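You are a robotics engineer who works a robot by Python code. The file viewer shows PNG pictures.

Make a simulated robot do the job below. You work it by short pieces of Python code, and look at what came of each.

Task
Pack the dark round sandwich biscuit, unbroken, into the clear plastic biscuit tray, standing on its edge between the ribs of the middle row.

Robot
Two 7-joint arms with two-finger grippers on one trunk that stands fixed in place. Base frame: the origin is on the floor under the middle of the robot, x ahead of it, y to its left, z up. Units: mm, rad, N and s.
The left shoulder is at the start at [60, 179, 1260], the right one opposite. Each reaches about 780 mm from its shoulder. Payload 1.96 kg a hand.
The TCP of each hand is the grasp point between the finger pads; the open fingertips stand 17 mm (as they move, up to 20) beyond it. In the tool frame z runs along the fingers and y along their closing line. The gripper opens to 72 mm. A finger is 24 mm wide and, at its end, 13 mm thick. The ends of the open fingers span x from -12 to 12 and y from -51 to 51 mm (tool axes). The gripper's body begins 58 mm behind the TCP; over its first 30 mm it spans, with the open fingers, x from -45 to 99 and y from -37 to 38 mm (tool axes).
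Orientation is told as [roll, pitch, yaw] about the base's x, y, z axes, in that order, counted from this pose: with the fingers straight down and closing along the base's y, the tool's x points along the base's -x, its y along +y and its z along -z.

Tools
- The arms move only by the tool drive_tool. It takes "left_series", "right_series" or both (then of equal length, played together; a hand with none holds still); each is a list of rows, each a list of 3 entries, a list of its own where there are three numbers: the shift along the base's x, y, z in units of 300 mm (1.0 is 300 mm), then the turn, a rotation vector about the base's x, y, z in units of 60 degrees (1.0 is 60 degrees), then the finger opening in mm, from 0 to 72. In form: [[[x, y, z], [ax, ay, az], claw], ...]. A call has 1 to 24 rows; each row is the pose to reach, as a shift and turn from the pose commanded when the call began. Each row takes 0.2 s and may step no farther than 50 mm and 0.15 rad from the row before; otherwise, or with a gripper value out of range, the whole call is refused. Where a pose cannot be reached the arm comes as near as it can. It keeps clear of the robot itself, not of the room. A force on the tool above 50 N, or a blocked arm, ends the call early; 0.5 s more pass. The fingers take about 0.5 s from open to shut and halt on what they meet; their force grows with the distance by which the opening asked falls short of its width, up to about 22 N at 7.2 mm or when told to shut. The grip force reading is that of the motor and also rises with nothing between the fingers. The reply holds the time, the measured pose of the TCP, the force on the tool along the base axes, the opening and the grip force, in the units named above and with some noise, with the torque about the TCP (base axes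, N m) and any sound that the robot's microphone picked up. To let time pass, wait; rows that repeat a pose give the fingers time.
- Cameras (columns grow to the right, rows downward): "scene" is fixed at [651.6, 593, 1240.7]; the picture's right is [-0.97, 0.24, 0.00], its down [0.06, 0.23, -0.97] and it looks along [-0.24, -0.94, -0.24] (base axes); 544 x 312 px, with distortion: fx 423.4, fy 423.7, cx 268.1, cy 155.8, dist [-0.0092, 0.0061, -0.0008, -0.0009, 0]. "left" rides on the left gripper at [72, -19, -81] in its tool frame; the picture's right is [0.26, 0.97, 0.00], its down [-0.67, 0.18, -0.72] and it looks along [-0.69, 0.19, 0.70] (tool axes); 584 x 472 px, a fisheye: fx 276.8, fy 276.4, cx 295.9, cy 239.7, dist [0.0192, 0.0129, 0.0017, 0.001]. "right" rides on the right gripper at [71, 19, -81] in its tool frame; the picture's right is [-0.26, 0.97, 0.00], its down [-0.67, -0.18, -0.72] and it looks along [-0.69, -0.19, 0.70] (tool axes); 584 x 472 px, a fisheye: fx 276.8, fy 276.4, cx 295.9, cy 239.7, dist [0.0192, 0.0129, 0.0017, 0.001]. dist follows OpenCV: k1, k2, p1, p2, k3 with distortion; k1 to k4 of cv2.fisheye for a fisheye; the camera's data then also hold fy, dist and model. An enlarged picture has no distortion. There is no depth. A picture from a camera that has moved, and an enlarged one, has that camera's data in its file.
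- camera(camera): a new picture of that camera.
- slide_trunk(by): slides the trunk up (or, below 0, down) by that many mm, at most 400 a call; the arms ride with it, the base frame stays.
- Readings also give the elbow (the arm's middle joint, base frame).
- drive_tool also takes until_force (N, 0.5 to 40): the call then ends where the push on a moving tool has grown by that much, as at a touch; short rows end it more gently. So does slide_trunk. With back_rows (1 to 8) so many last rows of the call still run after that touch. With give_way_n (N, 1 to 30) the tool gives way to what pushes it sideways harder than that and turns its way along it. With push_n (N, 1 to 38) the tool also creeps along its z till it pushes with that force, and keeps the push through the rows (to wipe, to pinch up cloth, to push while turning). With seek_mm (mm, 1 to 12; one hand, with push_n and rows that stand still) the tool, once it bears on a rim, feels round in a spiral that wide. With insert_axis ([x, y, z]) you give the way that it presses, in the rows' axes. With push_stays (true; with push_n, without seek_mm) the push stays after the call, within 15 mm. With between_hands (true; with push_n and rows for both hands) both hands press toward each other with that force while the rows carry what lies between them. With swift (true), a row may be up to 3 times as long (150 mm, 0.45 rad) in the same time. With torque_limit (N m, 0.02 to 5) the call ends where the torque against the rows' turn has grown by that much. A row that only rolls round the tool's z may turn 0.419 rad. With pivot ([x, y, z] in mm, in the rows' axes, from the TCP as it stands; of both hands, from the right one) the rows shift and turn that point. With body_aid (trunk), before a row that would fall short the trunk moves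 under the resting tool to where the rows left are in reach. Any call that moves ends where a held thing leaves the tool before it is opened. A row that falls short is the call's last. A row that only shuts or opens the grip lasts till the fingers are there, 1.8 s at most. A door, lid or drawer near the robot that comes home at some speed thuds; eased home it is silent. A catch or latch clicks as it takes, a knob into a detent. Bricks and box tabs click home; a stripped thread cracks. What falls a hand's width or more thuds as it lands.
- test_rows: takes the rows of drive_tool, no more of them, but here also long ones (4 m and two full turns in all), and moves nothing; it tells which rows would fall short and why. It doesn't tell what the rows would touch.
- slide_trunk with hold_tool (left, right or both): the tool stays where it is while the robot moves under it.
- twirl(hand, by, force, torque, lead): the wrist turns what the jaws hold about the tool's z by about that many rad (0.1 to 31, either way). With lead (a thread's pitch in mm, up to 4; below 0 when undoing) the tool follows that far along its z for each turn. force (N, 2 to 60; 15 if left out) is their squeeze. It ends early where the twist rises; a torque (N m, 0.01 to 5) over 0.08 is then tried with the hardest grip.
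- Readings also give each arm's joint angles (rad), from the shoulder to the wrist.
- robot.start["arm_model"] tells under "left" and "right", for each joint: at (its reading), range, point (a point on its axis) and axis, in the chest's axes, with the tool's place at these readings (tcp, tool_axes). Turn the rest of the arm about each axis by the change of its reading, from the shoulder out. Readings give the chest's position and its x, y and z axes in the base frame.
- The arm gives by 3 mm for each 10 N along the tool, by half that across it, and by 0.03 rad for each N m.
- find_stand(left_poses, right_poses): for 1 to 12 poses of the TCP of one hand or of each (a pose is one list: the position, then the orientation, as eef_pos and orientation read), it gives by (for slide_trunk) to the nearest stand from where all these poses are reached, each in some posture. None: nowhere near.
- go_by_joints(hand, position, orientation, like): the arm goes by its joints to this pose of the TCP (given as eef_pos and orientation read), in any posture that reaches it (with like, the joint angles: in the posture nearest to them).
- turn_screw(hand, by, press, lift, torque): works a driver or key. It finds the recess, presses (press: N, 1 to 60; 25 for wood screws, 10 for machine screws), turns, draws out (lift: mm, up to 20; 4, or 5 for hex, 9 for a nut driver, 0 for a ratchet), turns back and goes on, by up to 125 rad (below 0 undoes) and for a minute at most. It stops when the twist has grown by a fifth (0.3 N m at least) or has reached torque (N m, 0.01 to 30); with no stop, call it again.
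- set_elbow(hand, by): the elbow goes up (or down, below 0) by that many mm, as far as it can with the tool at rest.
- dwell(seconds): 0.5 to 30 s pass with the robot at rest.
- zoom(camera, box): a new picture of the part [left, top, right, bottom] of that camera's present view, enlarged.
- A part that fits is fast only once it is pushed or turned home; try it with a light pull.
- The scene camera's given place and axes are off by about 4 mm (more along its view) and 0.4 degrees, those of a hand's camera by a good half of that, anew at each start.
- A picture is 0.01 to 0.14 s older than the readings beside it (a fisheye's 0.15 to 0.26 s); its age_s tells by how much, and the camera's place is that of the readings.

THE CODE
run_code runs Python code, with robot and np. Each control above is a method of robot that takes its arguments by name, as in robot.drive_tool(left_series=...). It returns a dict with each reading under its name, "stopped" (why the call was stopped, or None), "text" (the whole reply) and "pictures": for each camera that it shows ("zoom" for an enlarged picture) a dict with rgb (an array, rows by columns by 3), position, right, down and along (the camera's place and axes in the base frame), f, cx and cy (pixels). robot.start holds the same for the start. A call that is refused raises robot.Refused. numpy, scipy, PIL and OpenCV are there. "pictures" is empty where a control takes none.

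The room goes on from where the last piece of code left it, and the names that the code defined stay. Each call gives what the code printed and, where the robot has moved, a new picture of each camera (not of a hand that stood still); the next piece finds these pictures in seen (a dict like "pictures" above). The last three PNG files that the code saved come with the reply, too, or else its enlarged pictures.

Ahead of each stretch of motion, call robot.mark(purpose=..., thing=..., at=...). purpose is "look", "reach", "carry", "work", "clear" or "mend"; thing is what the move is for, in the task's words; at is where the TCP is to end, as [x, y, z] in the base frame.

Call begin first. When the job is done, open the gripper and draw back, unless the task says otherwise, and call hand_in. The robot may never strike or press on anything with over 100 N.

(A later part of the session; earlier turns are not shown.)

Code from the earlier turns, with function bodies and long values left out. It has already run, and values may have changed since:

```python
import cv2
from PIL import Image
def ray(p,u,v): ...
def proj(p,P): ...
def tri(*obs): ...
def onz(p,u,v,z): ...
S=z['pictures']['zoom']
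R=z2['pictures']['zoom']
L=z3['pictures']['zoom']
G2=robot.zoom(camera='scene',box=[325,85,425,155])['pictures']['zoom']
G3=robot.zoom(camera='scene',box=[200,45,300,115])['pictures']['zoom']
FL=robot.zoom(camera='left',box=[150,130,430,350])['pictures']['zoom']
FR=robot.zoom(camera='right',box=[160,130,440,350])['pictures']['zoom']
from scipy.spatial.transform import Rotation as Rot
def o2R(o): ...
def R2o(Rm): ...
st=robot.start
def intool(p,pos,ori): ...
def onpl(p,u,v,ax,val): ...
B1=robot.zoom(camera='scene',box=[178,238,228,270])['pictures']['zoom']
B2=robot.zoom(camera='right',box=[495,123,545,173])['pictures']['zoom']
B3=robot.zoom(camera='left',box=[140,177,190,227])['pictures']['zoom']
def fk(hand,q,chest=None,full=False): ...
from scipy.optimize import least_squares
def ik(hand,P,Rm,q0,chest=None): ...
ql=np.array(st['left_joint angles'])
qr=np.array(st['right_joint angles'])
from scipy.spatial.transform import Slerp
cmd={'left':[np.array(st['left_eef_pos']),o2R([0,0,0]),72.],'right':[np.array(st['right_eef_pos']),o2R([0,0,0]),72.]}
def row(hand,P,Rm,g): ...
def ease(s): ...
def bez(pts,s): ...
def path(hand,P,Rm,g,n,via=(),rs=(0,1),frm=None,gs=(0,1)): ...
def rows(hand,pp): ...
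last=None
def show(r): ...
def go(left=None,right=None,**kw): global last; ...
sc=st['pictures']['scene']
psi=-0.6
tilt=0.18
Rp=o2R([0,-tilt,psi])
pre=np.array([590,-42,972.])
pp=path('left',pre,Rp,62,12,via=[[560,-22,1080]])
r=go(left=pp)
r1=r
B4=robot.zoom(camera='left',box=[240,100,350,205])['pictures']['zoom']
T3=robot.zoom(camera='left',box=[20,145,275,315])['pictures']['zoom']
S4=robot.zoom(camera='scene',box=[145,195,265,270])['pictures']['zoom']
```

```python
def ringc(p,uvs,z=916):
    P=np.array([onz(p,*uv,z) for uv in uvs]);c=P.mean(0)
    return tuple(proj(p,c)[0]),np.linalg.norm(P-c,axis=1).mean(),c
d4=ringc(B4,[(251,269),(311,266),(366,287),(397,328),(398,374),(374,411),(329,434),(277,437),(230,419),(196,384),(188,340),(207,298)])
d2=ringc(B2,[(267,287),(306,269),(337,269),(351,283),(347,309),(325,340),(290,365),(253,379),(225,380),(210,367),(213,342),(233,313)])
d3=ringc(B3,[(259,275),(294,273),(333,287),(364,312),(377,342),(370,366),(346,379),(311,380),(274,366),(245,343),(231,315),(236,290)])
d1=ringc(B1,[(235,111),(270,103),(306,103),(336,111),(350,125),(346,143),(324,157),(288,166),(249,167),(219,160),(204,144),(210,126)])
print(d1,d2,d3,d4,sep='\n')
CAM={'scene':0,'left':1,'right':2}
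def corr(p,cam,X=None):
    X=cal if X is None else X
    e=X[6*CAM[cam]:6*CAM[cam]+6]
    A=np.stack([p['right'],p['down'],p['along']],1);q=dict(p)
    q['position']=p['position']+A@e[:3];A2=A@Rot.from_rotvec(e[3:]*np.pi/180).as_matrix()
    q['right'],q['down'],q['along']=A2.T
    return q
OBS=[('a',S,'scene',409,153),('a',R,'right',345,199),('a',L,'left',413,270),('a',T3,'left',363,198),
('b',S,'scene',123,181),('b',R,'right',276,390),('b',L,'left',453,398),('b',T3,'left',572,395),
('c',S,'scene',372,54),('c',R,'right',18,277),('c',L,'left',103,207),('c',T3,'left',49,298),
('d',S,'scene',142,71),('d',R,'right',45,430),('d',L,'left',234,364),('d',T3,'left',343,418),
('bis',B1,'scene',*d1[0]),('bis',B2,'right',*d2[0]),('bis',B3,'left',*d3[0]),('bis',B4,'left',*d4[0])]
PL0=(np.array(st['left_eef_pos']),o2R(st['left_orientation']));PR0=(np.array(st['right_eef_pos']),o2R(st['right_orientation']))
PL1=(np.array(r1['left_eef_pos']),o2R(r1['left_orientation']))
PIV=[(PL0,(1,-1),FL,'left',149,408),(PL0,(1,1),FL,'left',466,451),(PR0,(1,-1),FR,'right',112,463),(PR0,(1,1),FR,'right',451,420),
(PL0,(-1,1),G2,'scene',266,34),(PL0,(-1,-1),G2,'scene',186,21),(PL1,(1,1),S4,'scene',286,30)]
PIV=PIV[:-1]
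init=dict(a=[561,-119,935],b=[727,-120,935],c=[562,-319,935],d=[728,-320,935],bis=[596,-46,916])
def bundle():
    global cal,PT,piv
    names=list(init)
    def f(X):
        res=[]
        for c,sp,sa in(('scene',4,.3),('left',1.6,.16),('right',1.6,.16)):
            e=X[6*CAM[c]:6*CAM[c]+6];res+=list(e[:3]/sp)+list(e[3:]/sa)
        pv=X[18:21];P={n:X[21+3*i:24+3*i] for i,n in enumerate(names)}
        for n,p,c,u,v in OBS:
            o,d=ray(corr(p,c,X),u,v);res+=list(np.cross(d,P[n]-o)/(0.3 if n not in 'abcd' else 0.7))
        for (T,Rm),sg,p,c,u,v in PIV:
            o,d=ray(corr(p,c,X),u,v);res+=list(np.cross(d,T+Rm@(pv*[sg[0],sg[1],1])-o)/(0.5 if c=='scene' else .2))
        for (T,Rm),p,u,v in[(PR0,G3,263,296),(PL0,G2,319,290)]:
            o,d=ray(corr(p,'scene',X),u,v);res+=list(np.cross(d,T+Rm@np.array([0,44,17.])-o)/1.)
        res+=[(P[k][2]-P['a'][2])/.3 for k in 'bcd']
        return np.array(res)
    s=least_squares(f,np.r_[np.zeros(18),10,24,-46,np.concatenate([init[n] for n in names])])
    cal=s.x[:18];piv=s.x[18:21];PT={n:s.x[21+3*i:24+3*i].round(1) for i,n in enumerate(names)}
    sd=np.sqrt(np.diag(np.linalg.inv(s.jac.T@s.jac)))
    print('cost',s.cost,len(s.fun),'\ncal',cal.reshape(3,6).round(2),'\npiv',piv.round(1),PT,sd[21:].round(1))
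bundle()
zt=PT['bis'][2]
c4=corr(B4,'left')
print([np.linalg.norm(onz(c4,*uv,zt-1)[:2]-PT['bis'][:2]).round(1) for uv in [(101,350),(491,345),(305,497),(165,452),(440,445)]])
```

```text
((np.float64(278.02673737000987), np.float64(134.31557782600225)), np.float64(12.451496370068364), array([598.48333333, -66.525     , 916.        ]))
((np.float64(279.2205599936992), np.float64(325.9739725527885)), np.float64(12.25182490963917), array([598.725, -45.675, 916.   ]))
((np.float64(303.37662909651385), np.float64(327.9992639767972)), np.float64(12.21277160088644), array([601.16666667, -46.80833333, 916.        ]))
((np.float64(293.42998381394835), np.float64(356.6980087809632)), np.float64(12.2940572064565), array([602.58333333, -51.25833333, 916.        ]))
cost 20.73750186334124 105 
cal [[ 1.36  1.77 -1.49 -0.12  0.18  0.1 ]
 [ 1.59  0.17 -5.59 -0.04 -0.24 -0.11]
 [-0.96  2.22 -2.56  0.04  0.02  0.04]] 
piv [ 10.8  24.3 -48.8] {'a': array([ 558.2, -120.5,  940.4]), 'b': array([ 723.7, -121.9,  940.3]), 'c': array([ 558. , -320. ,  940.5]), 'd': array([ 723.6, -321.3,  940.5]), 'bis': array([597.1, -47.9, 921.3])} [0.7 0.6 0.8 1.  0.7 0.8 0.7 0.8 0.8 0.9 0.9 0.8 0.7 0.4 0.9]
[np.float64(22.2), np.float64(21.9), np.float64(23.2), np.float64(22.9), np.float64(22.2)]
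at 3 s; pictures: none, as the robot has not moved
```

```python
def bundle():
    global cal,PT,piv
    names=list(init)
    def f(X):
        res=[]
        for c,sp,sa in(('scene',2.8,.28),('left',1.6,.16),('right',1.6,.16)):
            e=X[6*CAM[c]:6*CAM[c]+6];res+=list(e[:3]/sp/[1,1,2.2])+list(e[3:]/sa)
        pv=X[18:21];P={n:X[21+3*i:24+3*i] for i,n in enumerate(names)}
        for n,p,c,u,v in OBS:
            o,d=ray(corr(p,c,X),u,v);res+=list(np.cross(d,P[n]-o)/(0.3 if n not in 'abcd' else 0.7))
        for (T,Rm),sg,p,c,u,v in PIV:
            o,d=ray(corr(p,c,X),u,v);res+=list(np.cross(d,T+Rm@(pv*[sg[0],sg[1],1])-o)/(0.5 if c=='scene' else .2))
        for (T,Rm),p,u,v in[(PR0,G3,263,296),(PL0,G2,319,290)]:
            o,d=ray(corr(p,'scene',X),u,v);res+=list(np.cross(d,T+Rm@np.array([0,44,17.])-o)/1.)
        res+=[(P[k][2]-P['a'][2])/.3 for k in 'bcd']
        return np.array(res)
    s=least_squares(f,np.r_[np.zeros(18),10,24,-46,np.concatenate([init[n] for n in names])])
    cal=s.x[:18];piv=s.x[18:21];PT={n:s.x[21+3*i:24+3*i].round(1) for i,n in enumerate(names)}
    sd=np.sqrt(np.diag(np.linalg.inv(s.jac.T@s.jac)))
    print('cost',s.cost,len(s.fun),'\ncal',cal.reshape(3,6).round(2),'\npiv',piv.round(1),PT,sd[21:].round(1))
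bundle()
C=PT['bis']-[0,0,6]
G=C-Rp[:,2]*14;G[2]=PT['bis'][2]-12+21.6
print(G)
robot.mark(purpose='reach',thing='dark round sandwich biscuit',at=G.tolist())
r=go(left=path('left',G,Rp,62,8,via=[G+[0,0,10]]),until_force=4)
B5=robot.zoom(camera='left',box=[180,110,400,280])['pictures']['zoom']
S5=robot.zoom(camera='scene',box=[158,222,248,280])['pictures']['zoom']
R5=robot.zoom(camera='right',box=[475,105,565,195])['pictures']['zoom']
```

```text
cost 12.657274087508737 105 
cal [[ 1.81  1.4  -0.9  -0.11  0.18  0.03]
 [ 1.35  0.37 -7.52 -0.04 -0.11 -0.09]
 [-0.82  2.38 -4.4   0.04 -0.03  0.02]] 
piv [ 10.6  24.8 -49.5] {'a': array([ 557.3, -120.3,  941.1]), 'b': array([ 723. , -121.5,  941. ]), 'c': array([ 557.2, -319.8,  941.2]), 'd': array([ 723. , -321. ,  941.1]), 'bis': array([596.3, -47.6, 922. ])} [0.7 0.6 0.8 1.  0.7 0.8 0.7 0.8 0.8 0.9 0.9 0.8 0.8 0.4 0.9]
[594.23136724 -46.18477218 931.6       ]
clock: 6.0
left_eef_pos: [594.3, -45.9, 933.3]
left_orientation: [0.003, -0.178, -0.604]
left_wrist_force: [0.0, -0.8, 0.8]
left_moment: [0.0, 0.02, -0.02]
left_grip_width: 62.1
left_finger_force: 0.1
left_joint angles: [-0.312, 1.374, 0.162, 0.848, -0.168, 0.75, -0.161]
left_elbow: [317.9, 90.5, 1281.5]
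right_eef_pos: [468.4, -341.1, 1133.5]
right_orientation: [0.001, 0.001, 0.0]
right_wrist_force: [1.0, 0.5, 0.7]
right_moment: [0.01, 0.02, -0.01]
right_grip_width: 72.1
right_finger_force: 0.0
right_joint angles: [0.318, 0.515, -0.075, 1.684, 0.045, 0.944, -0.412]
right_elbow: [212.9, -232.7, 1475.6]
left joints allow a turn about the tool's z of: [3.142, -3.491]
trunk travel left (down, up): [-805.0, 185.0]
chest position: [3.1, -2.2, 1259.4]
chest axes: [[1.0, 0.0, -0.0025], [0.0, 1.0, 0.001], [0.0025, -0.001, 1.0]]
at 6 s; pictures: scene, left, 048_zoom.png, 049_zoom.png, 050_zoom.png
```

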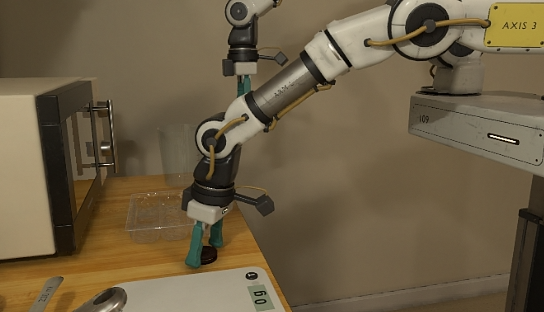

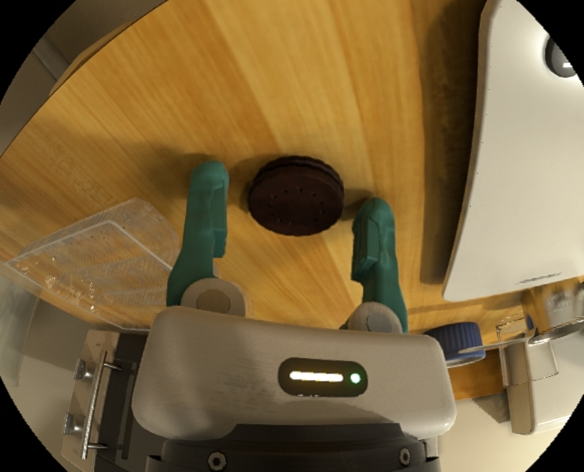

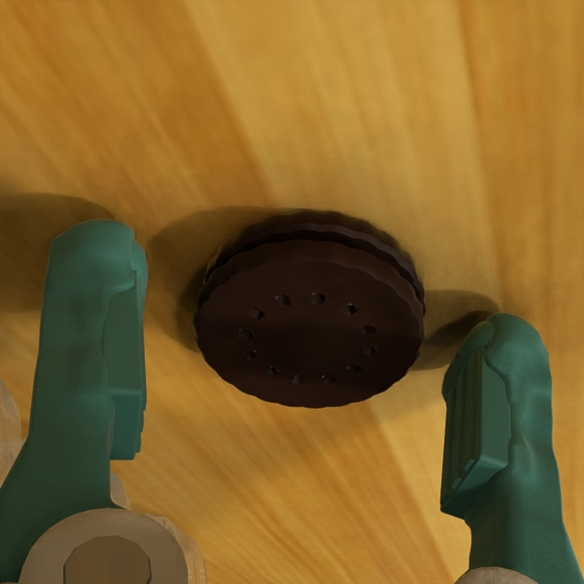

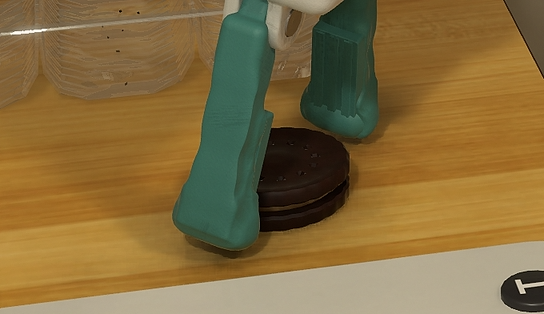

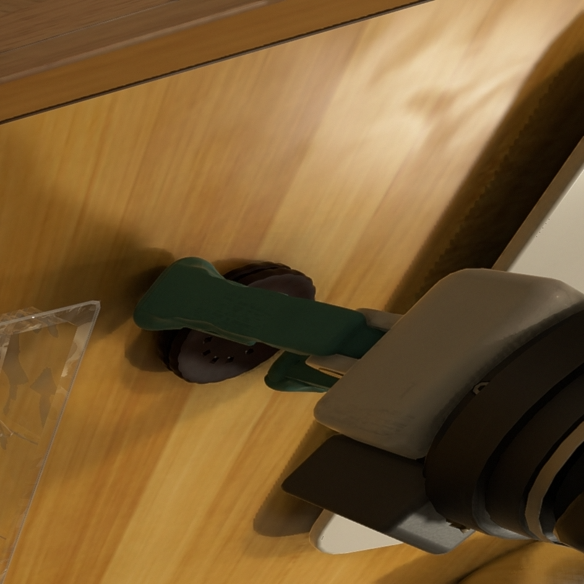

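```python
r2=r
d5=ringc(B5,[(256,314),(283,299),(318,298),(351,310),(370,329),(369,351),(354,369),(328,379),(298,379),(270,371),(251,355),(245,334)],918)
print(d5)
OBS.append(('bis',B5,'left',*d5[0]));bundle()
PL2=(np.array(r2['left_eef_pos']),o2R(r2['left_orientation']))
print('top centre in tool',PL2[1].T@(PT['bis']-PL2[0]),'mid',PL2[1].T@(PT['bis']-[0,0,6]-PL2[0]))
t5=intool(corr(B5,'left'),r2['left_eef_pos'],r2['left_orientation']);ts5=intool(corr(S5,'scene'),r2['left_eef_pos'],r2['left_orientation']);tr5=intool(corr(R5,'right'),r2['left_eef_pos'],r2['left_orientation'])
print('-y pad near corner top',tri((t5,141,392),(ts5,358,43)),'bottom',tri((t5,135,287),(ts5,355,117)))
print('+y pad',[onpl(t5,*uv,0,x) for uv,x in [((483,362),7.5),((479,455),7.5),((447,397),-7.5),((442,500),-7.5)]])
print('-y tip outline (scene)',[onpl(ts5,*uv,1,-35) for uv in [(301,105),(310,123),(335,134),(360,139),(376,122)]])
print('-y pad bottom (scene)',[onpl(ts5,*uv,1,-31) for uv in [(309,103),(355,117)]])
cB1=corr(B1,'scene')
P=onz(cB1,270,193,PT['bis'][2]-.3);print(P)
for v in [193,219,236,263]: print(v,onpl(cB1,275,v,1,P[1]))
```

```text
((np.float64(307.7098027156937), np.float64(342.2445174238836)), np.float64(12.087763568130077), array([601.        , -48.56666667, 918.        ]))
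cost 24.190704621756712 108 
cal [[ 1.74  1.36 -2.07 -0.12  0.18  0.06]
 [ 1.14  0.51 -7.44 -0.08 -0.02 -0.07]
 [-0.78  2.58 -4.37  0.05  0.01  0.04]] 
piv [ 10.3  24.9 -49.5] {'a': array([ 557.6, -119.9,  941.1]), 'b': array([ 723.4, -121.1,  941.1]), 'c': array([ 557.6, -319.3,  941.2]), 'd': array([ 723.4, -320.5,  941.1]), 'bis': array([596.7, -46.8, 922. ])} [0.7 0.6 0.8 1.  0.7 0.8 0.7 0.8 0.8 0.9 0.9 0.8 0.8 0.4 0.8]
top centre in tool [-0.44643169  0.58760297 11.56353845] mid [ 0.61593748  0.5698874  17.46871058]
-y pad near corner top (array([  9.9, -25.5, -20.3]), [0.4, 0.4]) bottom (array([  9.1, -30.9,   6.9]), [1.2, 1.2])
+y pad [array([ 7.5, 34. ,  7.4]), array([  7.5,  28.4, -17.1]), array([-7.5, 34.2, 12.7]), array([ -7.5,  28.7, -15.3])]
-y tip outline (scene) [array([-10.7, -35. ,  12.6]), array([ -6.7, -35. ,  17.7]), array([  2.4, -35. ,  18.4]), array([ 11.2, -35. ,  17.1]), array([ 15.7, -35. ,   9.4])]
-y pad bottom (scene) [array([ -6.2, -31. ,   8.5]), array([ 10. , -31. ,   7.7])]
[600.1 -26.6 921.7]
193 [599.3 -26.6 921.6]
219 [599.5 -26.6 917. ]
236 [599.6 -26.6 914. ]
263 [599.8 -26.6 909.1]
at 6 s; pictures: none, as the robot has not moved
```

```python
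P0=cmd['left'][0].copy()
robot.mark(purpose='reach',thing='dark round sandwich biscuit',at=[594.3,-45.8,930])
r=go(left=[(P0+[0,0,-d],Rp,52) for d in (1.2,2.1,2.8,3.2)],until_force=3)
print(r['stopped'])
S6=robot.zoom(camera='scene',box=[168,228,238,276])['pictures']['zoom']
```

```text
clock: 7.0
left_eef_pos: [592.8, -45.8, 930.5]
left_orientation: [0.004, -0.179, -0.602]
left_wrist_force: [0.6, -1.0, 1.9]
left_moment: [-0.1, 0.01, 0.03]
left_grip_width: 52.2
left_finger_force: 0.2
left_joint angles: [-0.312, 1.382, 0.162, 0.841, -0.168, 0.749, -0.161]
left_elbow: [317.6, 92.1, 1280.5]
right_eef_pos: [468.4, -341.4, 1133.5]
right_orientation: [0.001, 0.001, 0.0]
right_wrist_force: [0.0, 1.2, 0.3]
right_moment: [0.01, 0.04, 0.0]
right_grip_width: 72.1
right_finger_force: 0.0
right_joint angles: [0.318, 0.515, -0.075, 1.684, 0.045, 0.944, -0.412]
right_elbow: [212.9, -232.7, 1475.6]
left joints allow a turn about the tool's z of: [3.142, -3.491]
trunk travel left (down, up): [-805.0, 185.0]
chest position: [3.1, -2.5, 1259.5]
chest axes: [[1.0, 0.0, -0.0025], [0.0001, 1.0, 0.0012], [0.0025, -0.0012, 1.0]]
None
at 7 s; pictures: scene, left, 053_zoom.png
```

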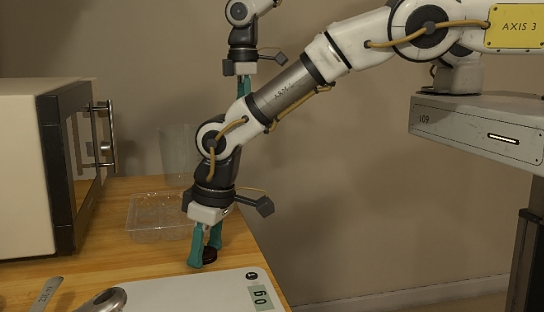

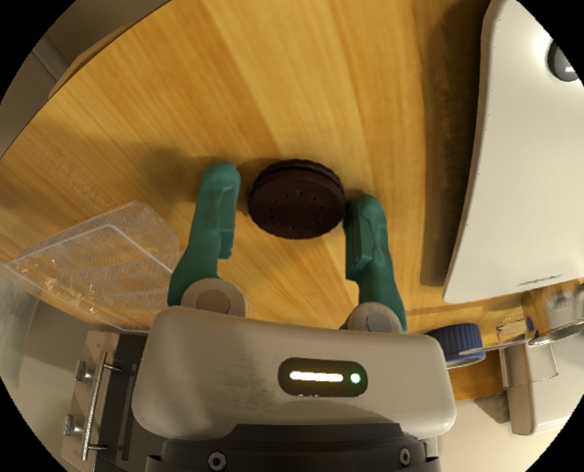

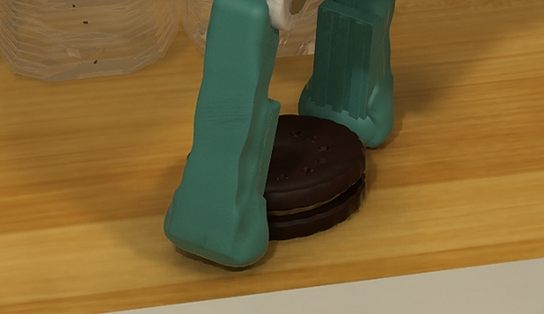

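```python
P0=cmd['left'][0].copy()
r=go(left=[(P0+[0,0,0.4],Rp,43)]*3)
B6=robot.zoom(camera='left',box=[190,120,400,280])['pictures']['zoom']
S6=robot.zoom(camera='scene',box=[168,228,238,276])['pictures']['zoom']
```

```text
clock: 8.2
left_eef_pos: [593.3, -45.6, 930.8]
left_orientation: [0.001, -0.179, -0.602]
left_wrist_force: [-0.2, -0.6, 2.1]
left_mean force: [-0.32, 0.05, 1.53]
left_moment: [-0.03, 0.02, -0.01]
left_grip_width: 44.1
left_finger_force: 2.3
left_joint angles: [-0.312, 1.386, 0.164, 0.833, -0.166, 0.757, -0.162]
left_elbow: [317.1, 93.4, 1275.8]
right_eef_pos: [468.3, -341.2, 1133.5]
right_orientation: [0.001, 0.001, 0.0]
right_wrist_force: [0.2, -0.2, 0.0]
right_mean force: [0.0, -0.29, -0.35]
right_moment: [-0.01, -0.05, 0.03]
right_grip_width: 72.1
right_finger_force: 0.1
right_joint angles: [0.318, 0.515, -0.075, 1.684, 0.045, 0.944, -0.412]
right_elbow: [212.9, -232.7, 1475.6]
left joints allow a turn about the tool's z of: [3.142, -3.491]
trunk travel left (down, up): [-805.0, 185.0]
chest position: [2.8, -2.3, 1259.4]
chest axes: [[1.0, 0.0, -0.0023], [0.0, 1.0, 0.0011], [0.0023, -0.0011, 1.0]]
at 8 s; pictures: scene, left, 056_zoom.png, 057_zoom.png
```

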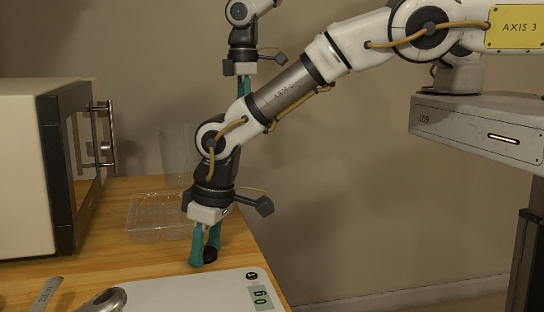

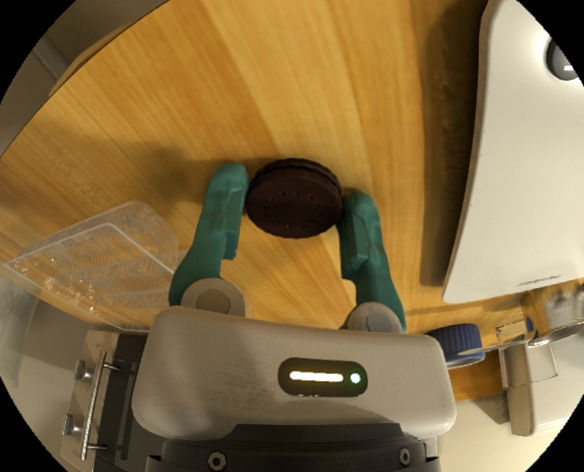

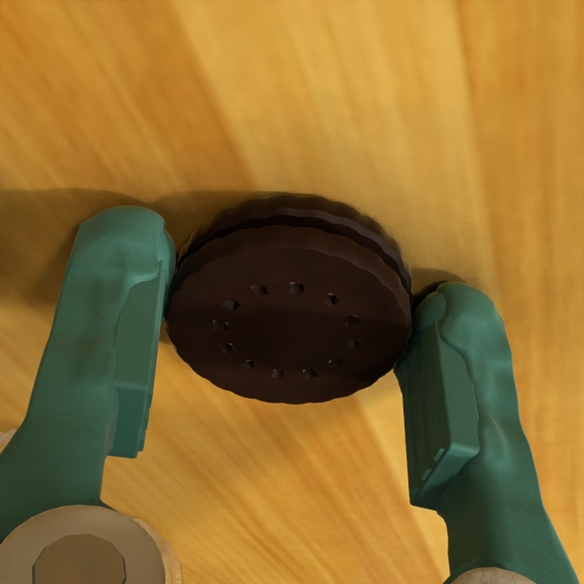

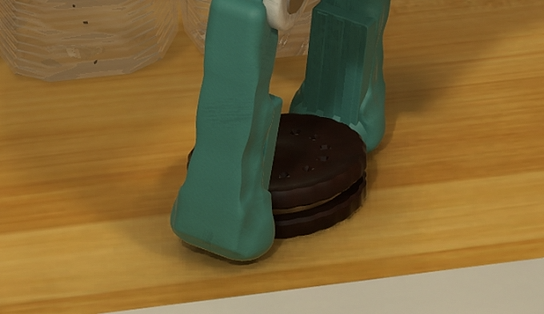

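```python
r3=r
TL=np.array(r3['left_eef_pos']);RL=o2R(r3['left_orientation'])
c_t=RL.T@(np.array([596.7,-46.8,915.8])-TL);n_t=RL.T@np.array([0,0,1.])
print(c_t,n_t)
u=np.array([np.cos(psi),np.sin(psi),0]);rt=0.25
Rr=o2R([0,-rt,psi+np.pi/2])
Rh=Rot.from_rotvec(u*rt).as_matrix()@o2R([0,-tilt-np.pi/2,psi])
print('left y . right z',Rh[:,1]@Rr[:,2],' n . right y',(Rh@n_t)@Rr[:,1])
Cb=np.array([552,-125,1060.]);H=Cb-Rh@c_t
robot.mark(purpose='carry',thing='dark round sandwich biscuit',at=H.round(0).tolist())
P0=cmd['left'][0].copy()
r=go(left=path('left',P0+[-1,0,24],Rp,43,4))
B7=robot.zoom(camera='left',box=[190,120,400,280])['pictures']['zoom']
S7=robot.zoom(camera='scene',box=[168,216,238,270])['pictures']['zoom']
```

```text
[-0.75552959  0.92096651 15.38118967] [-0.17804564  0.00098402 -0.98402174]
left y . right z -2.1104631270235704e-17  n . right y 0.9999990159380489
clock: 9.2
left_eef_pos: [591.6, -45.4, 953.9]
left_orientation: [0.003, -0.18, -0.603]
left_wrist_force: [-0.2, -0.6, 0.2]
left_moment: [-0.02, 0.03, 0.01]
left_grip_width: 44.1
left_finger_force: 2.3
left_joint angles: [-0.309, 1.302, 0.162, 0.913, -0.166, 0.757, -0.154]
left_elbow: [314.0, 88.0, 1297.0]
right_eef_pos: [468.4, -341.1, 1133.5]
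right_orientation: [0.001, 0.001, 0.0]
right_wrist_force: [-0.4, 0.1, -0.1]
right_moment: [0.01, 0.01, 0.0]
right_grip_width: 72.1
right_finger_force: 0.0
right_joint angles: [0.318, 0.515, -0.075, 1.684, 0.045, 0.944, -0.412]
right_elbow: [212.9, -232.7, 1475.6]
left joints allow a turn about the tool's z of: [3.142, -3.491]
trunk travel left (down, up): [-805.0, 185.0]
chest position: [3.1, -2.2, 1259.4]
chest axes: [[1.0, 0.0, -0.0025], [0.0, 1.0, 0.001], [0.0025, -0.001, 1.0]]
at 9 s; pictures: scene, left, 060_zoom.png, 061_zoom.png
```

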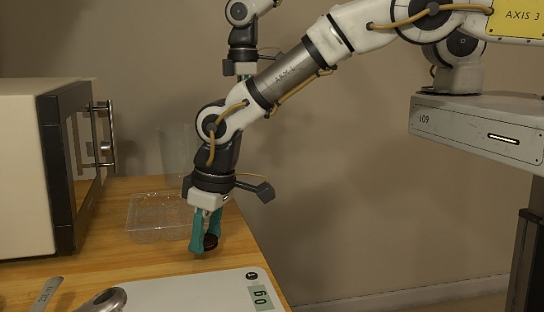

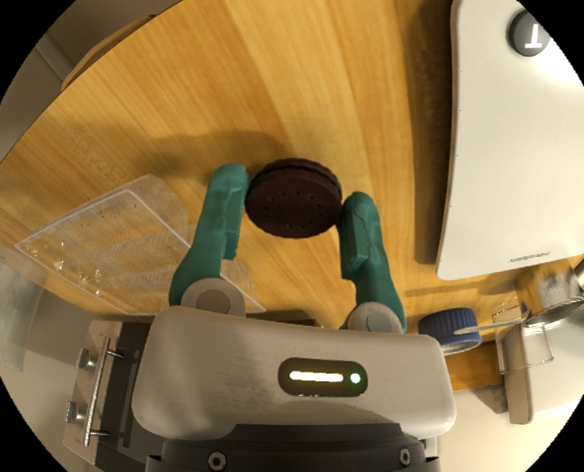

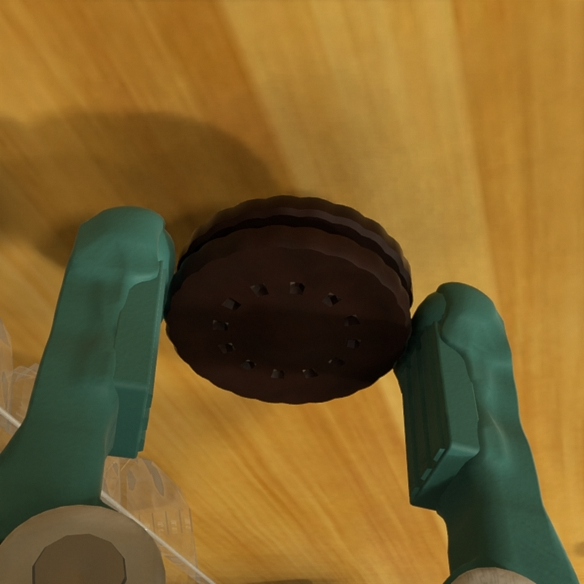

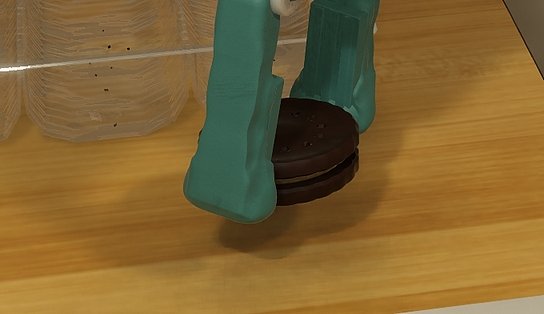

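```python
from scipy.spatial import cKDTree
def box(x0,x1,y0,y1,z0,z1,s=5):
    return np.stack(np.meshgrid(*[np.linspace(a,b,max(2,int((b-a)/s)+1)) for a,b in((x0,x1),(y0,y1),(z0,z1))]),-1).reshape(-1,3)
def handpts(g):
    fs=[]
    for z in np.linspace(-58,20,17):
        t=np.clip((z+50)/68,0,1);yi=13+(g/2-13)*t;yo=38+(g/2+15-38)*t
        fs+=[box(-12,12,yi,yo,z,z),box(-12,12,-yo,-yi,z,z)]
    return np.vstack(fs+[box(-48,30,-40,40,-90,-58),box(55,101,-40,40,-110,-65),box(-48,48,-48,48,-225,-90,10)])
def clear(pl,pr):
    A=handpts(pl[2])@pl[1].T+pl[0];B=handpts(pr[2])@pr[1].T+pr[0]
    return round(cKDTree(A).query(B)[0].min()),round(A[:,2].min()),round(B[:,2].min())
N=20
pl=path('left',H,Rh,43,N,via=[[578,-62,1035]])
preR=Cb-Rr[:,2]*58
pr=path('right',preR,Rr,30,N,via=[[515,-190,1140]])
print([clear(a,b) for a,b in zip(pl,pr)])
print(clear(pl[-1],(Cb-Rr[:,2]*22,Rr,30)))
print(robot.test_rows(left_series=rows('left',pl+[pl[-1]]),right_series=rows('right',pr+[(Cb-Rr[:,2]*22,Rr,30)]))['text'])
q=np.array(r['left_joint angles']);q2=qr.copy()
for a,b in zip(pl,pr):
    q,e=ik('left',a[0],a[1],q);q2,e2=ik('right',b[0],b[1],q2);print(q.round(2),round(e,1),q2.round(2),round(e2,1))
```

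```text
[(212, 932, 1114), (206, 935, 1114), (197, 940, 1114), (187, 946, 1114), (176, 953, 1114), (163, 960, 1114), (145, 969, 1113), (125, 977, 1113), (107, 976, 1112), (89, 970, 1110), (71, 964, 1109), (56, 958, 1107), (48, 953, 1105), (45, 949, 1102), (45, 946, 1100), (45, 942, 1098), (38, 938, 1097), (33, 934, 1095), (31, 932, 1094), (30, 931, 1094)]
(5, 931, 1059)
every row is in reach
[-0.31  1.32  0.17  0.89 -0.16  0.76 -0.16] 0.0 [ 0.38  0.51  0.    1.69  0.    0.93 -0.38] 2.1
[-0.3   1.28  0.17  0.96 -0.17  0.69 -0.16] 0.0 [ 0.37  0.51  0.01  1.69  0.    0.93 -0.39] 1.5
[-0.3   1.23  0.17  1.05 -0.17  0.6  -0.16] 0.0 [ 0.36  0.51  0.02  1.69  0.    0.93 -0.4 ] 0.4
[-0.29  1.17  0.17  1.16 -0.17  0.49 -0.16] 0.0 [ 0.35  0.51  0.04  1.7   0.    0.92 -0.41] 0.0
[-0.28  1.11  0.17  1.27 -0.18  0.35 -0.16] 0.0 [ 0.33  0.5   0.06  1.7   0.    0.91 -0.43] 0.0
[-0.27  1.06  0.17  1.38 -0.18  0.2  -0.16] 0.0 [ 0.32  0.5   0.08  1.71  0.    0.9  -0.46] 0.0
[-0.27  1.02  0.17  1.48 -0.19  0.04 -0.16] 0.0 [ 0.31  0.5   0.11  1.71  0.    0.89 -0.48] 0.0
[-0.27  0.98  0.16  1.57 -0.19 -0.12 -0.17] 0.0 [ 0.29  0.5   0.13  1.71  0.    0.87 -0.52] 0.0
[-0.28  0.96  0.16  1.65 -0.19 -0.3  -0.18] 0.0 [ 0.28  0.51  0.16  1.7   0.    0.86 -0.56] 0.0
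[-0.28  0.96  0.15  1.71 -0.19 -0.47 -0.2 ] 0.0 [ 0.27  0.52  0.19  1.69  0.    0.85 -0.6 ] 0.0
[-0.29  0.97  0.16  1.75 -0.19 -0.64 -0.22] 0.0 [ 0.26  0.53  0.21  1.68  0.    0.84 -0.64] 0.0
[-0.29  0.99  0.16  1.77 -0.19 -0.8  -0.24] 0.0 [ 0.26  0.55  0.24  1.67  0.    0.82 -0.69] 0.0
[-0.3   1.03  0.16  1.78 -0.2  -0.95 -0.26] 0.0 [ 0.25  0.57  0.26  1.66  0.    0.81 -0.74] 0.0
[-0.31  1.07  0.16  1.77 -0.21 -1.08 -0.28] 0.0 [ 0.25  0.58  0.28  1.64 -0.    0.81 -0.78] 0.0
[-0.32  1.11  0.17  1.76 -0.22 -1.2  -0.3 ] 0.0 [ 0.25  0.6   0.3   1.63 -0.    0.8  -0.83] 0.0
[-0.33  1.15  0.17  1.73 -0.24 -1.29 -0.32] 0.0 [ 0.26  0.62  0.32  1.62 -0.01  0.79 -0.87] 0.0
[-0.34  1.19  0.17  1.7  -0.25 -1.37 -0.33] 0.0 [ 0.26  0.63  0.34  1.61 -0.01  0.79 -0.9 ] 0.0
[-0.34  1.21  0.17  1.68 -0.25 -1.42 -0.34] 0.0 [ 0.26  0.64  0.35  1.6  -0.01  0.79 -0.93] 0.0
[-0.35  1.23  0.17  1.66 -0.26 -1.45 -0.34] 0.0 [ 0.26  0.65  0.35  1.59 -0.01  0.78 -0.95] 0.0
[-0.35  1.24  0.17  1.66 -0.26 -1.47 -0.35] 0.0 [ 0.26  0.65  0.36  1.59 -0.01  0.78 -0.95] 0.0
at 9 s; pictures: scene
```

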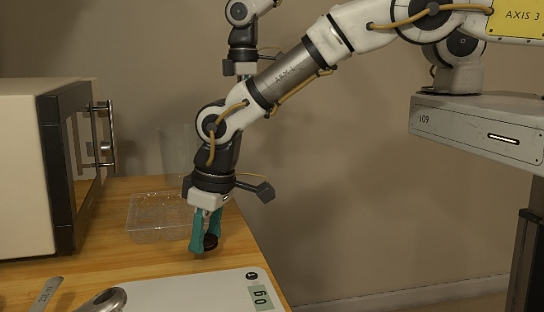

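```python
Cb=np.array([552,-125,1066.]);H=Cb-Rh@c_t
pl=path('left',H,Rh,43,N,via=[[578,-62,1038]])
preR=Cb-Rr[:,2]*58
pr=path('right',preR,Rr,30,N,via=[[505,-190,1138]])
robot.mark(purpose='carry',thing='dark round sandwich biscuit (turned upright, to the other hand)',at=H.round(0).tolist())
r=go(left=pl,right=pr);r4=r
H1=robot.zoom(camera='right',box=[180,90,420,300])['pictures']['zoom']
H2=robot.zoom(camera='left',box=[190,120,400,300])['pictures']['zoom']
uu,vv=proj(sc,Cb)[0]
H3=robot.zoom(camera='scene',box=[int(uu-45),int(vv-40),int(uu+60),int(vv+22)])['pictures']['zoom']
```

```text
clock: 14.2
left_eef_pos: [537.8, -114.8, 1063.4]
left_orientation: [2.173, -1.268, -2.794]
left_wrist_force: [0.7, -0.5, 0.3]
left_moment: [0.02, 0.03, 0.0]
left_grip_width: 44.1
left_finger_force: 2.1
left_joint angles: [-0.346, 1.204, 0.173, 1.698, -0.258, -1.468, -0.349]
left_elbow: [306.9, 84.8, 1326.4]
right_eef_pos: [542.2, -136.1, 1122.5]
right_orientation: [0.005, -0.247, 0.971]
right_wrist_force: [-0.2, 0.8, 0.2]
right_moment: [0.01, 0.02, -0.01]
right_grip_width: 30.1
right_finger_force: 0.1
right_joint angles: [0.209, 0.618, 0.286, 1.604, 0.052, 0.798, -0.99]
right_elbow: [239.4, -206.3, 1461.6]
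left joints allow a turn about the tool's z of: [3.491, -4.189]
right joints allow a turn about the tool's z of: [4.363, -2.443]
trunk travel left (down, up): [-805.0, 185.0]
chest position: [2.9, -1.8, 1259.4]
chest axes: [[1.0, 0.0, -0.0024], [0.0, 1.0, 0.0007], [0.0024, -0.0007, 1.0]]
at 14 s; pictures: scene, right, left, 066_zoom.png, 067_zoom.png, 068_zoom.png
```

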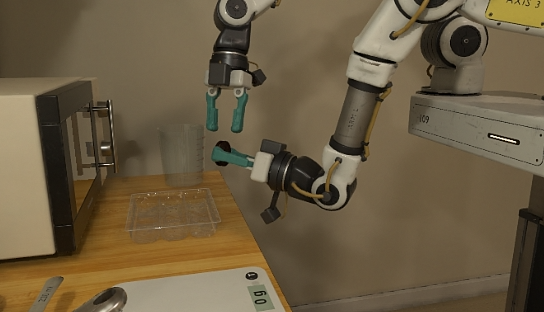

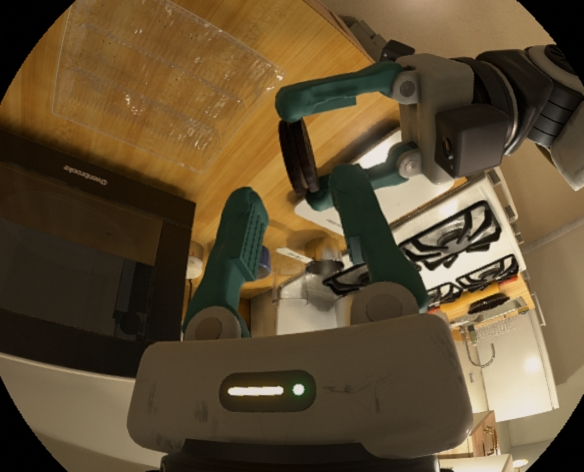

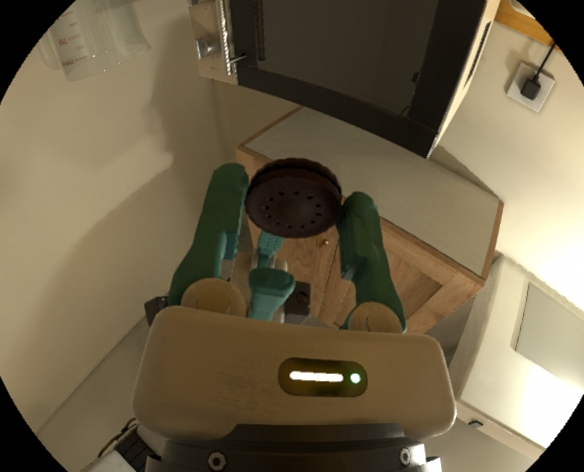

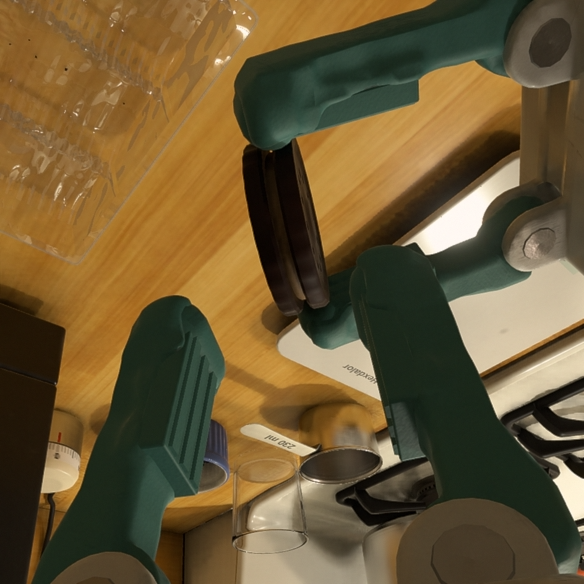

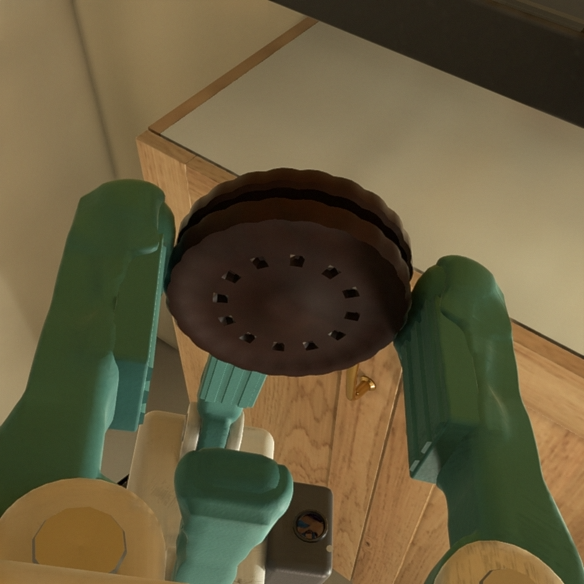

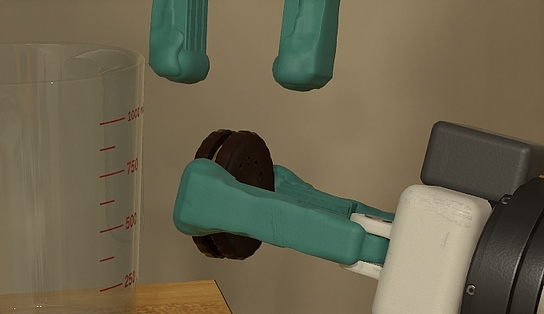

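```python
def circ(c,n,rad=22.6,k=60):
    n=n/np.linalg.norm(n);a=np.cross(n,[0.3,0.2,1]);a/=np.linalg.norm(a);b=np.cross(n,a)
    t=np.linspace(0,2*np.pi,k);return c+rad*(np.outer(np.cos(t),a)+np.outer(np.sin(t),b))
def over(p,cam,sets,name=None):
    im=np.ascontiguousarray(p['rgb']).copy();q=corr(p,cam)
    for s_ in sets:
        for x,y in proj(q,s_): cv2.circle(im,(int(round(x)),int(round(y))),1,(255,255,0),-1)
    if name: Image.fromarray(im).save(name)
    return im
TL=np.array(r4['left_eef_pos']);RL=o2R(r4['left_orientation']);TR=np.array(r4['right_eef_pos']);RR=o2R(r4['right_orientation'])
Cm=TL+RL@c_t;nm=RL@n_t
print(Cm,nm,RR.T@(Cm-TR),RR.T@nm)
sets=[circ(Cm+nm*6.2,nm),circ(Cm-nm*6.2,nm)]
a=over(H1,'right',sets);b=over(H3,'scene',sets)
im=np.zeros((584,584+544,3),np.uint8);im[:,:584]=a;im[:314,584:]=b;Image.fromarray(im).save('ov.png')
T4=robot.zoom(camera='right',box=[45,0,290,180])['pictures']['zoom'];Image.fromarray(T4['rgb']).save('t4.png')
T5=robot.zoom(camera='right',box=[115,40,215,140])['pictures']['zoom'];Image.fromarray(T5['rgb']).resize((1000,1000)).save('t5.png')
```

```text
[ 550.22838494 -123.22403076 1066.94555405] [-0.82583849  0.56389272  0.0039735 ] [-1.11733712  0.35323747 57.5775025 ] [-2.93651277e-04  9.99999480e-01  9.76159707e-04]
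at 14 s; pictures: ov.png, t4.png, t5.png
```

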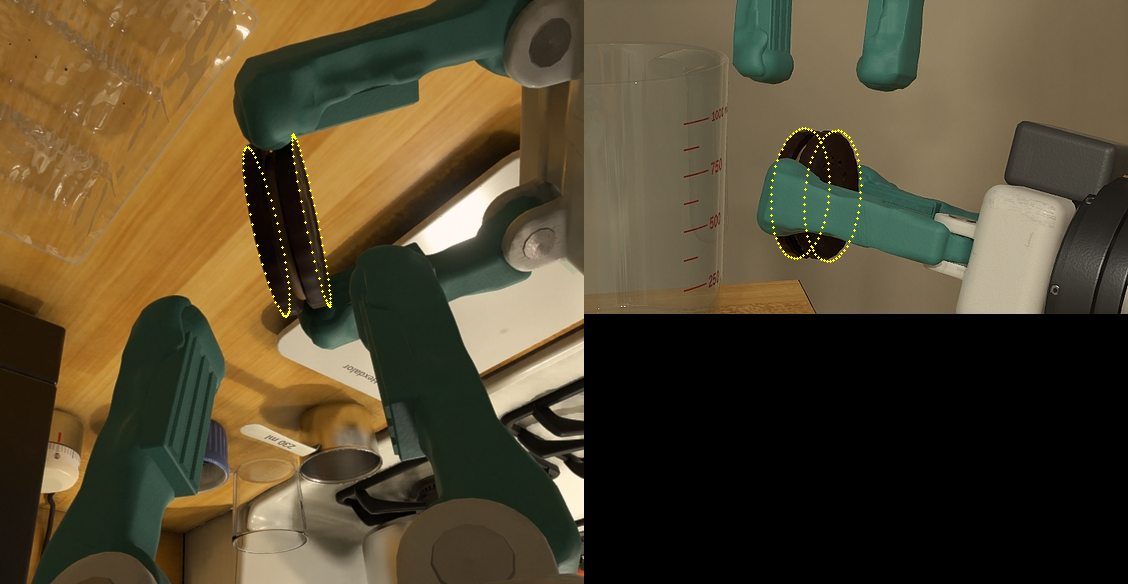

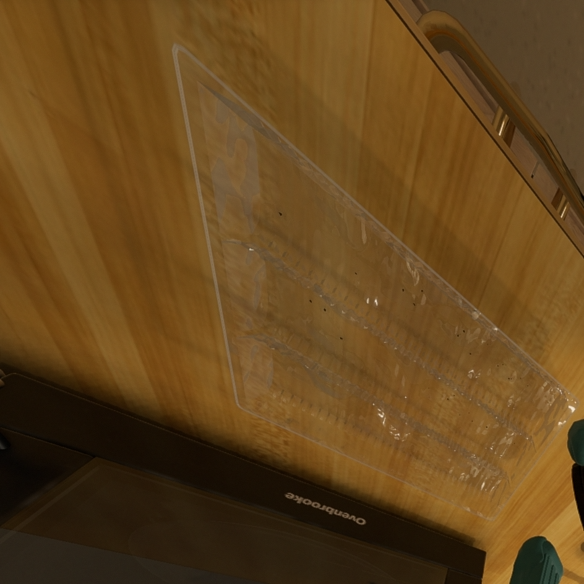

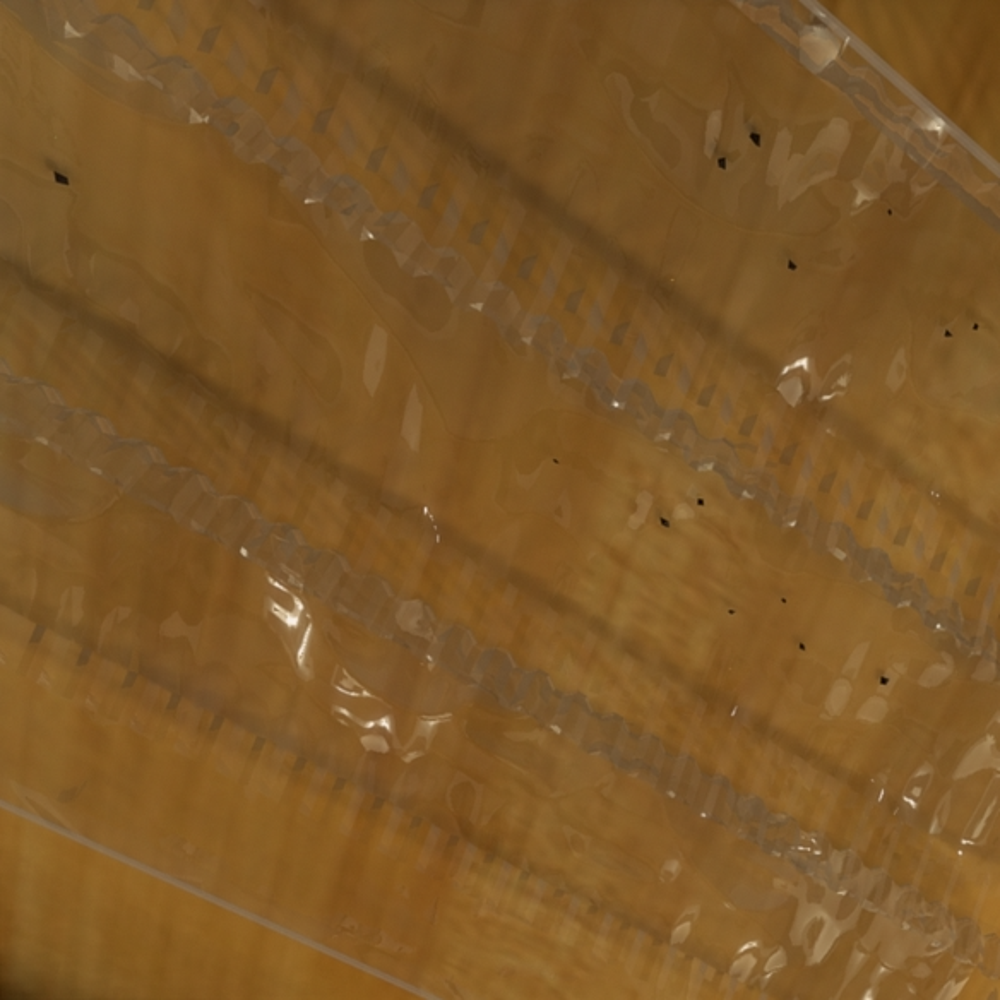

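```python
GR=Cm-Rr[:,2]*22
robot.mark(purpose='reach',thing='dark round sandwich biscuit',at=GR.round(0).tolist())
r=go(right=path('right',GR,Rr,22,6))
TL=np.array(r['left_eef_pos']);RL=o2R(r['left_orientation']);TR=np.array(r['right_eef_pos']);RR=o2R(r['right_orientation'])
off=RR.T@(TL+RL@c_t-TR);print('offset',off)
if abs(off[1])<1.5 and not r['stopped']:
    P0=cmd['right'][0]+Rr[:,1]*off[1]
    r=go(right=[(P0,Rr,16),(P0,Rr,10.2),(P0,Rr,10.2)])
H4=robot.zoom(camera='right',box=[190,110,410,310])['pictures']['zoom']
H5=robot.zoom(camera='left',box=[190,120,400,300])['pictures']['zoom']
H6=robot.zoom(camera='scene',box=[int(uu-45),int(vv-40),int(uu+60),int(vv+22)])['pictures']['zoom']
```

```text
clock: 15.6
left_eef_pos: [538.0, -114.8, 1063.4]
left_orientation: [2.172, -1.27, -2.794]
left_wrist_force: [0.6, 0.0, 0.1]
left_moment: [-0.03, -0.04, -0.02]
left_grip_width: 44.1
left_finger_force: 2.5
left_joint angles: [-0.346, 1.204, 0.173, 1.698, -0.258, -1.468, -0.349]
left_elbow: [306.9, 84.8, 1326.4]
right_eef_pos: [546.1, -126.6, 1088.8]
right_orientation: [-0.002, -0.249, 0.97]
right_wrist_force: [1.0, -0.3, -0.2]
right_moment: [-0.01, -0.01, -0.02]
right_grip_width: 22.0
right_finger_force: 0.1
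right_joint angles: [0.18, 0.695, 0.278, 1.6, 0.037, 0.716, -0.974]
right_elbow: [257.8, -201.5, 1444.8]
right joints allow a turn about the tool's z of: [4.538, -2.618]
trunk travel left (down, up): [-805.0, 185.0]
chest position: [3.1, -1.7, 1259.4]
chest axes: [[1.0, 0.0, -0.0025], [0.0, 1.0, 0.0007], [0.0025, -0.0007, 1.0]]
offset [ 0.32957951 -1.62205413 22.49130083]
at 16 s; pictures: scene, right, 073_zoom.png, 074_zoom.png, 075_zoom.png
```

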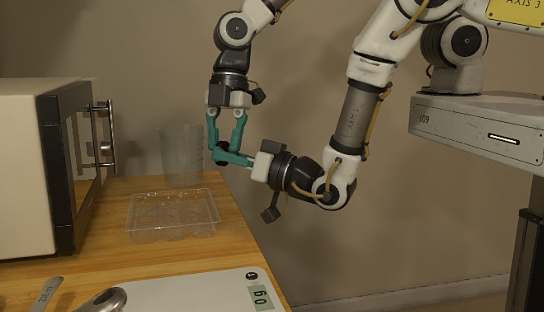

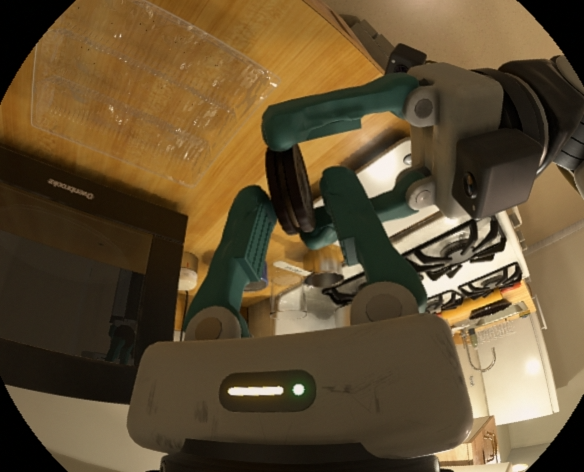

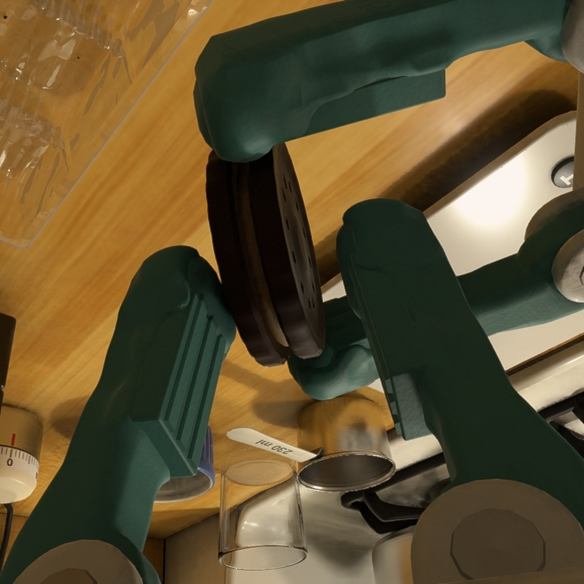

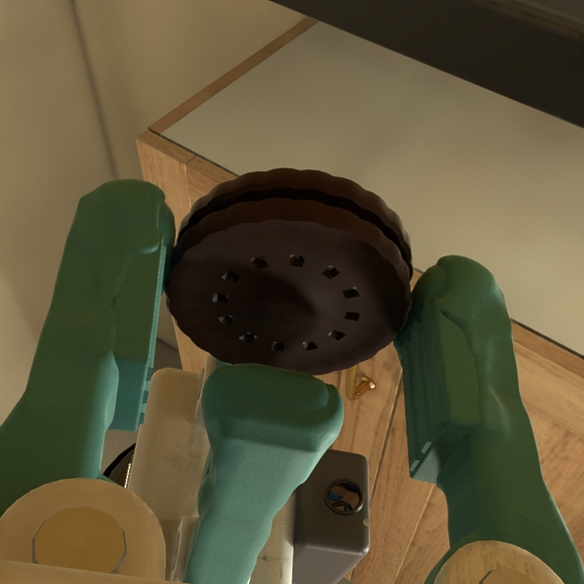

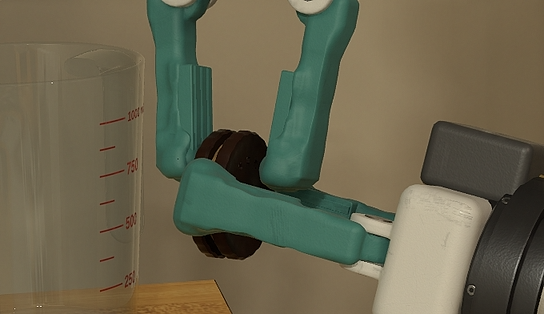

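```python
P0=cmd['right'][0]+Rr[:,1]*(-1.4)+Rr[:,2]*1.0
r=go(right=[(P0,Rr,17),(P0,Rr,17),(P0,Rr,10.2),(P0,Rr,10.2)])
TL=np.array(r['left_eef_pos']);RL=o2R(r['left_orientation']);TR=np.array(r['right_eef_pos']);RR=o2R(r['right_orientation'])
off=RR.T@(TL+RL@c_t-TR);print('offset',off)
H4=robot.zoom(camera='right',box=[190,110,410,310])['pictures']['zoom']
H5=robot.zoom(camera='left',box=[190,120,400,300])['pictures']['zoom']
H6=robot.zoom(camera='scene',box=[int(uu-45),int(vv-40),int(uu+60),int(vv+22)])['pictures']['zoom']
```

```text
clock: 16.8
left_eef_pos: [538.0, -114.7, 1063.5]
left_orientation: [2.172, -1.27, -2.796]
left_wrist_force: [-0.1, 0.3, 1.1]
left_mean force: [0.14, 0.15, 0.15]
left_moment: [-0.02, -0.03, -0.02]
left_grip_width: 44.1
left_finger_force: 1.9
left_joint angles: [-0.346, 1.204, 0.173, 1.698, -0.258, -1.468, -0.347]
left_elbow: [307.3, 80.5, 1324.0]
right_eef_pos: [547.0, -128.1, 1087.3]
right_orientation: [0.001, -0.25, 0.972]
right_wrist_force: [-0.2, -0.3, 0.3]
right_mean force: [-0.23, -0.12, 0.18]
right_moment: [0.01, -0.04, 0.02]
right_grip_width: 12.4
right_finger_force: 4.1
right_joint angles: [0.18, 0.7, 0.278, 1.593, 0.037, 0.721, -0.976]
right_elbow: [256.4, -203.7, 1445.6]
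right joints allow a turn about the tool's z of: [4.538, -2.618]
trunk travel left (down, up): [-805.0, 185.0]
chest position: [3.0, -1.7, 1259.4]
chest axes: [[1.0, 0.0, -0.0025], [0.0, 1.0, 0.0007], [0.0025, -0.0007, 1.0]]
offset [-0.80045756 -0.05339982 21.13057997]
at 17 s; pictures: scene, right, 078_zoom.png, 079_zoom.png, 080_zoom.png
```

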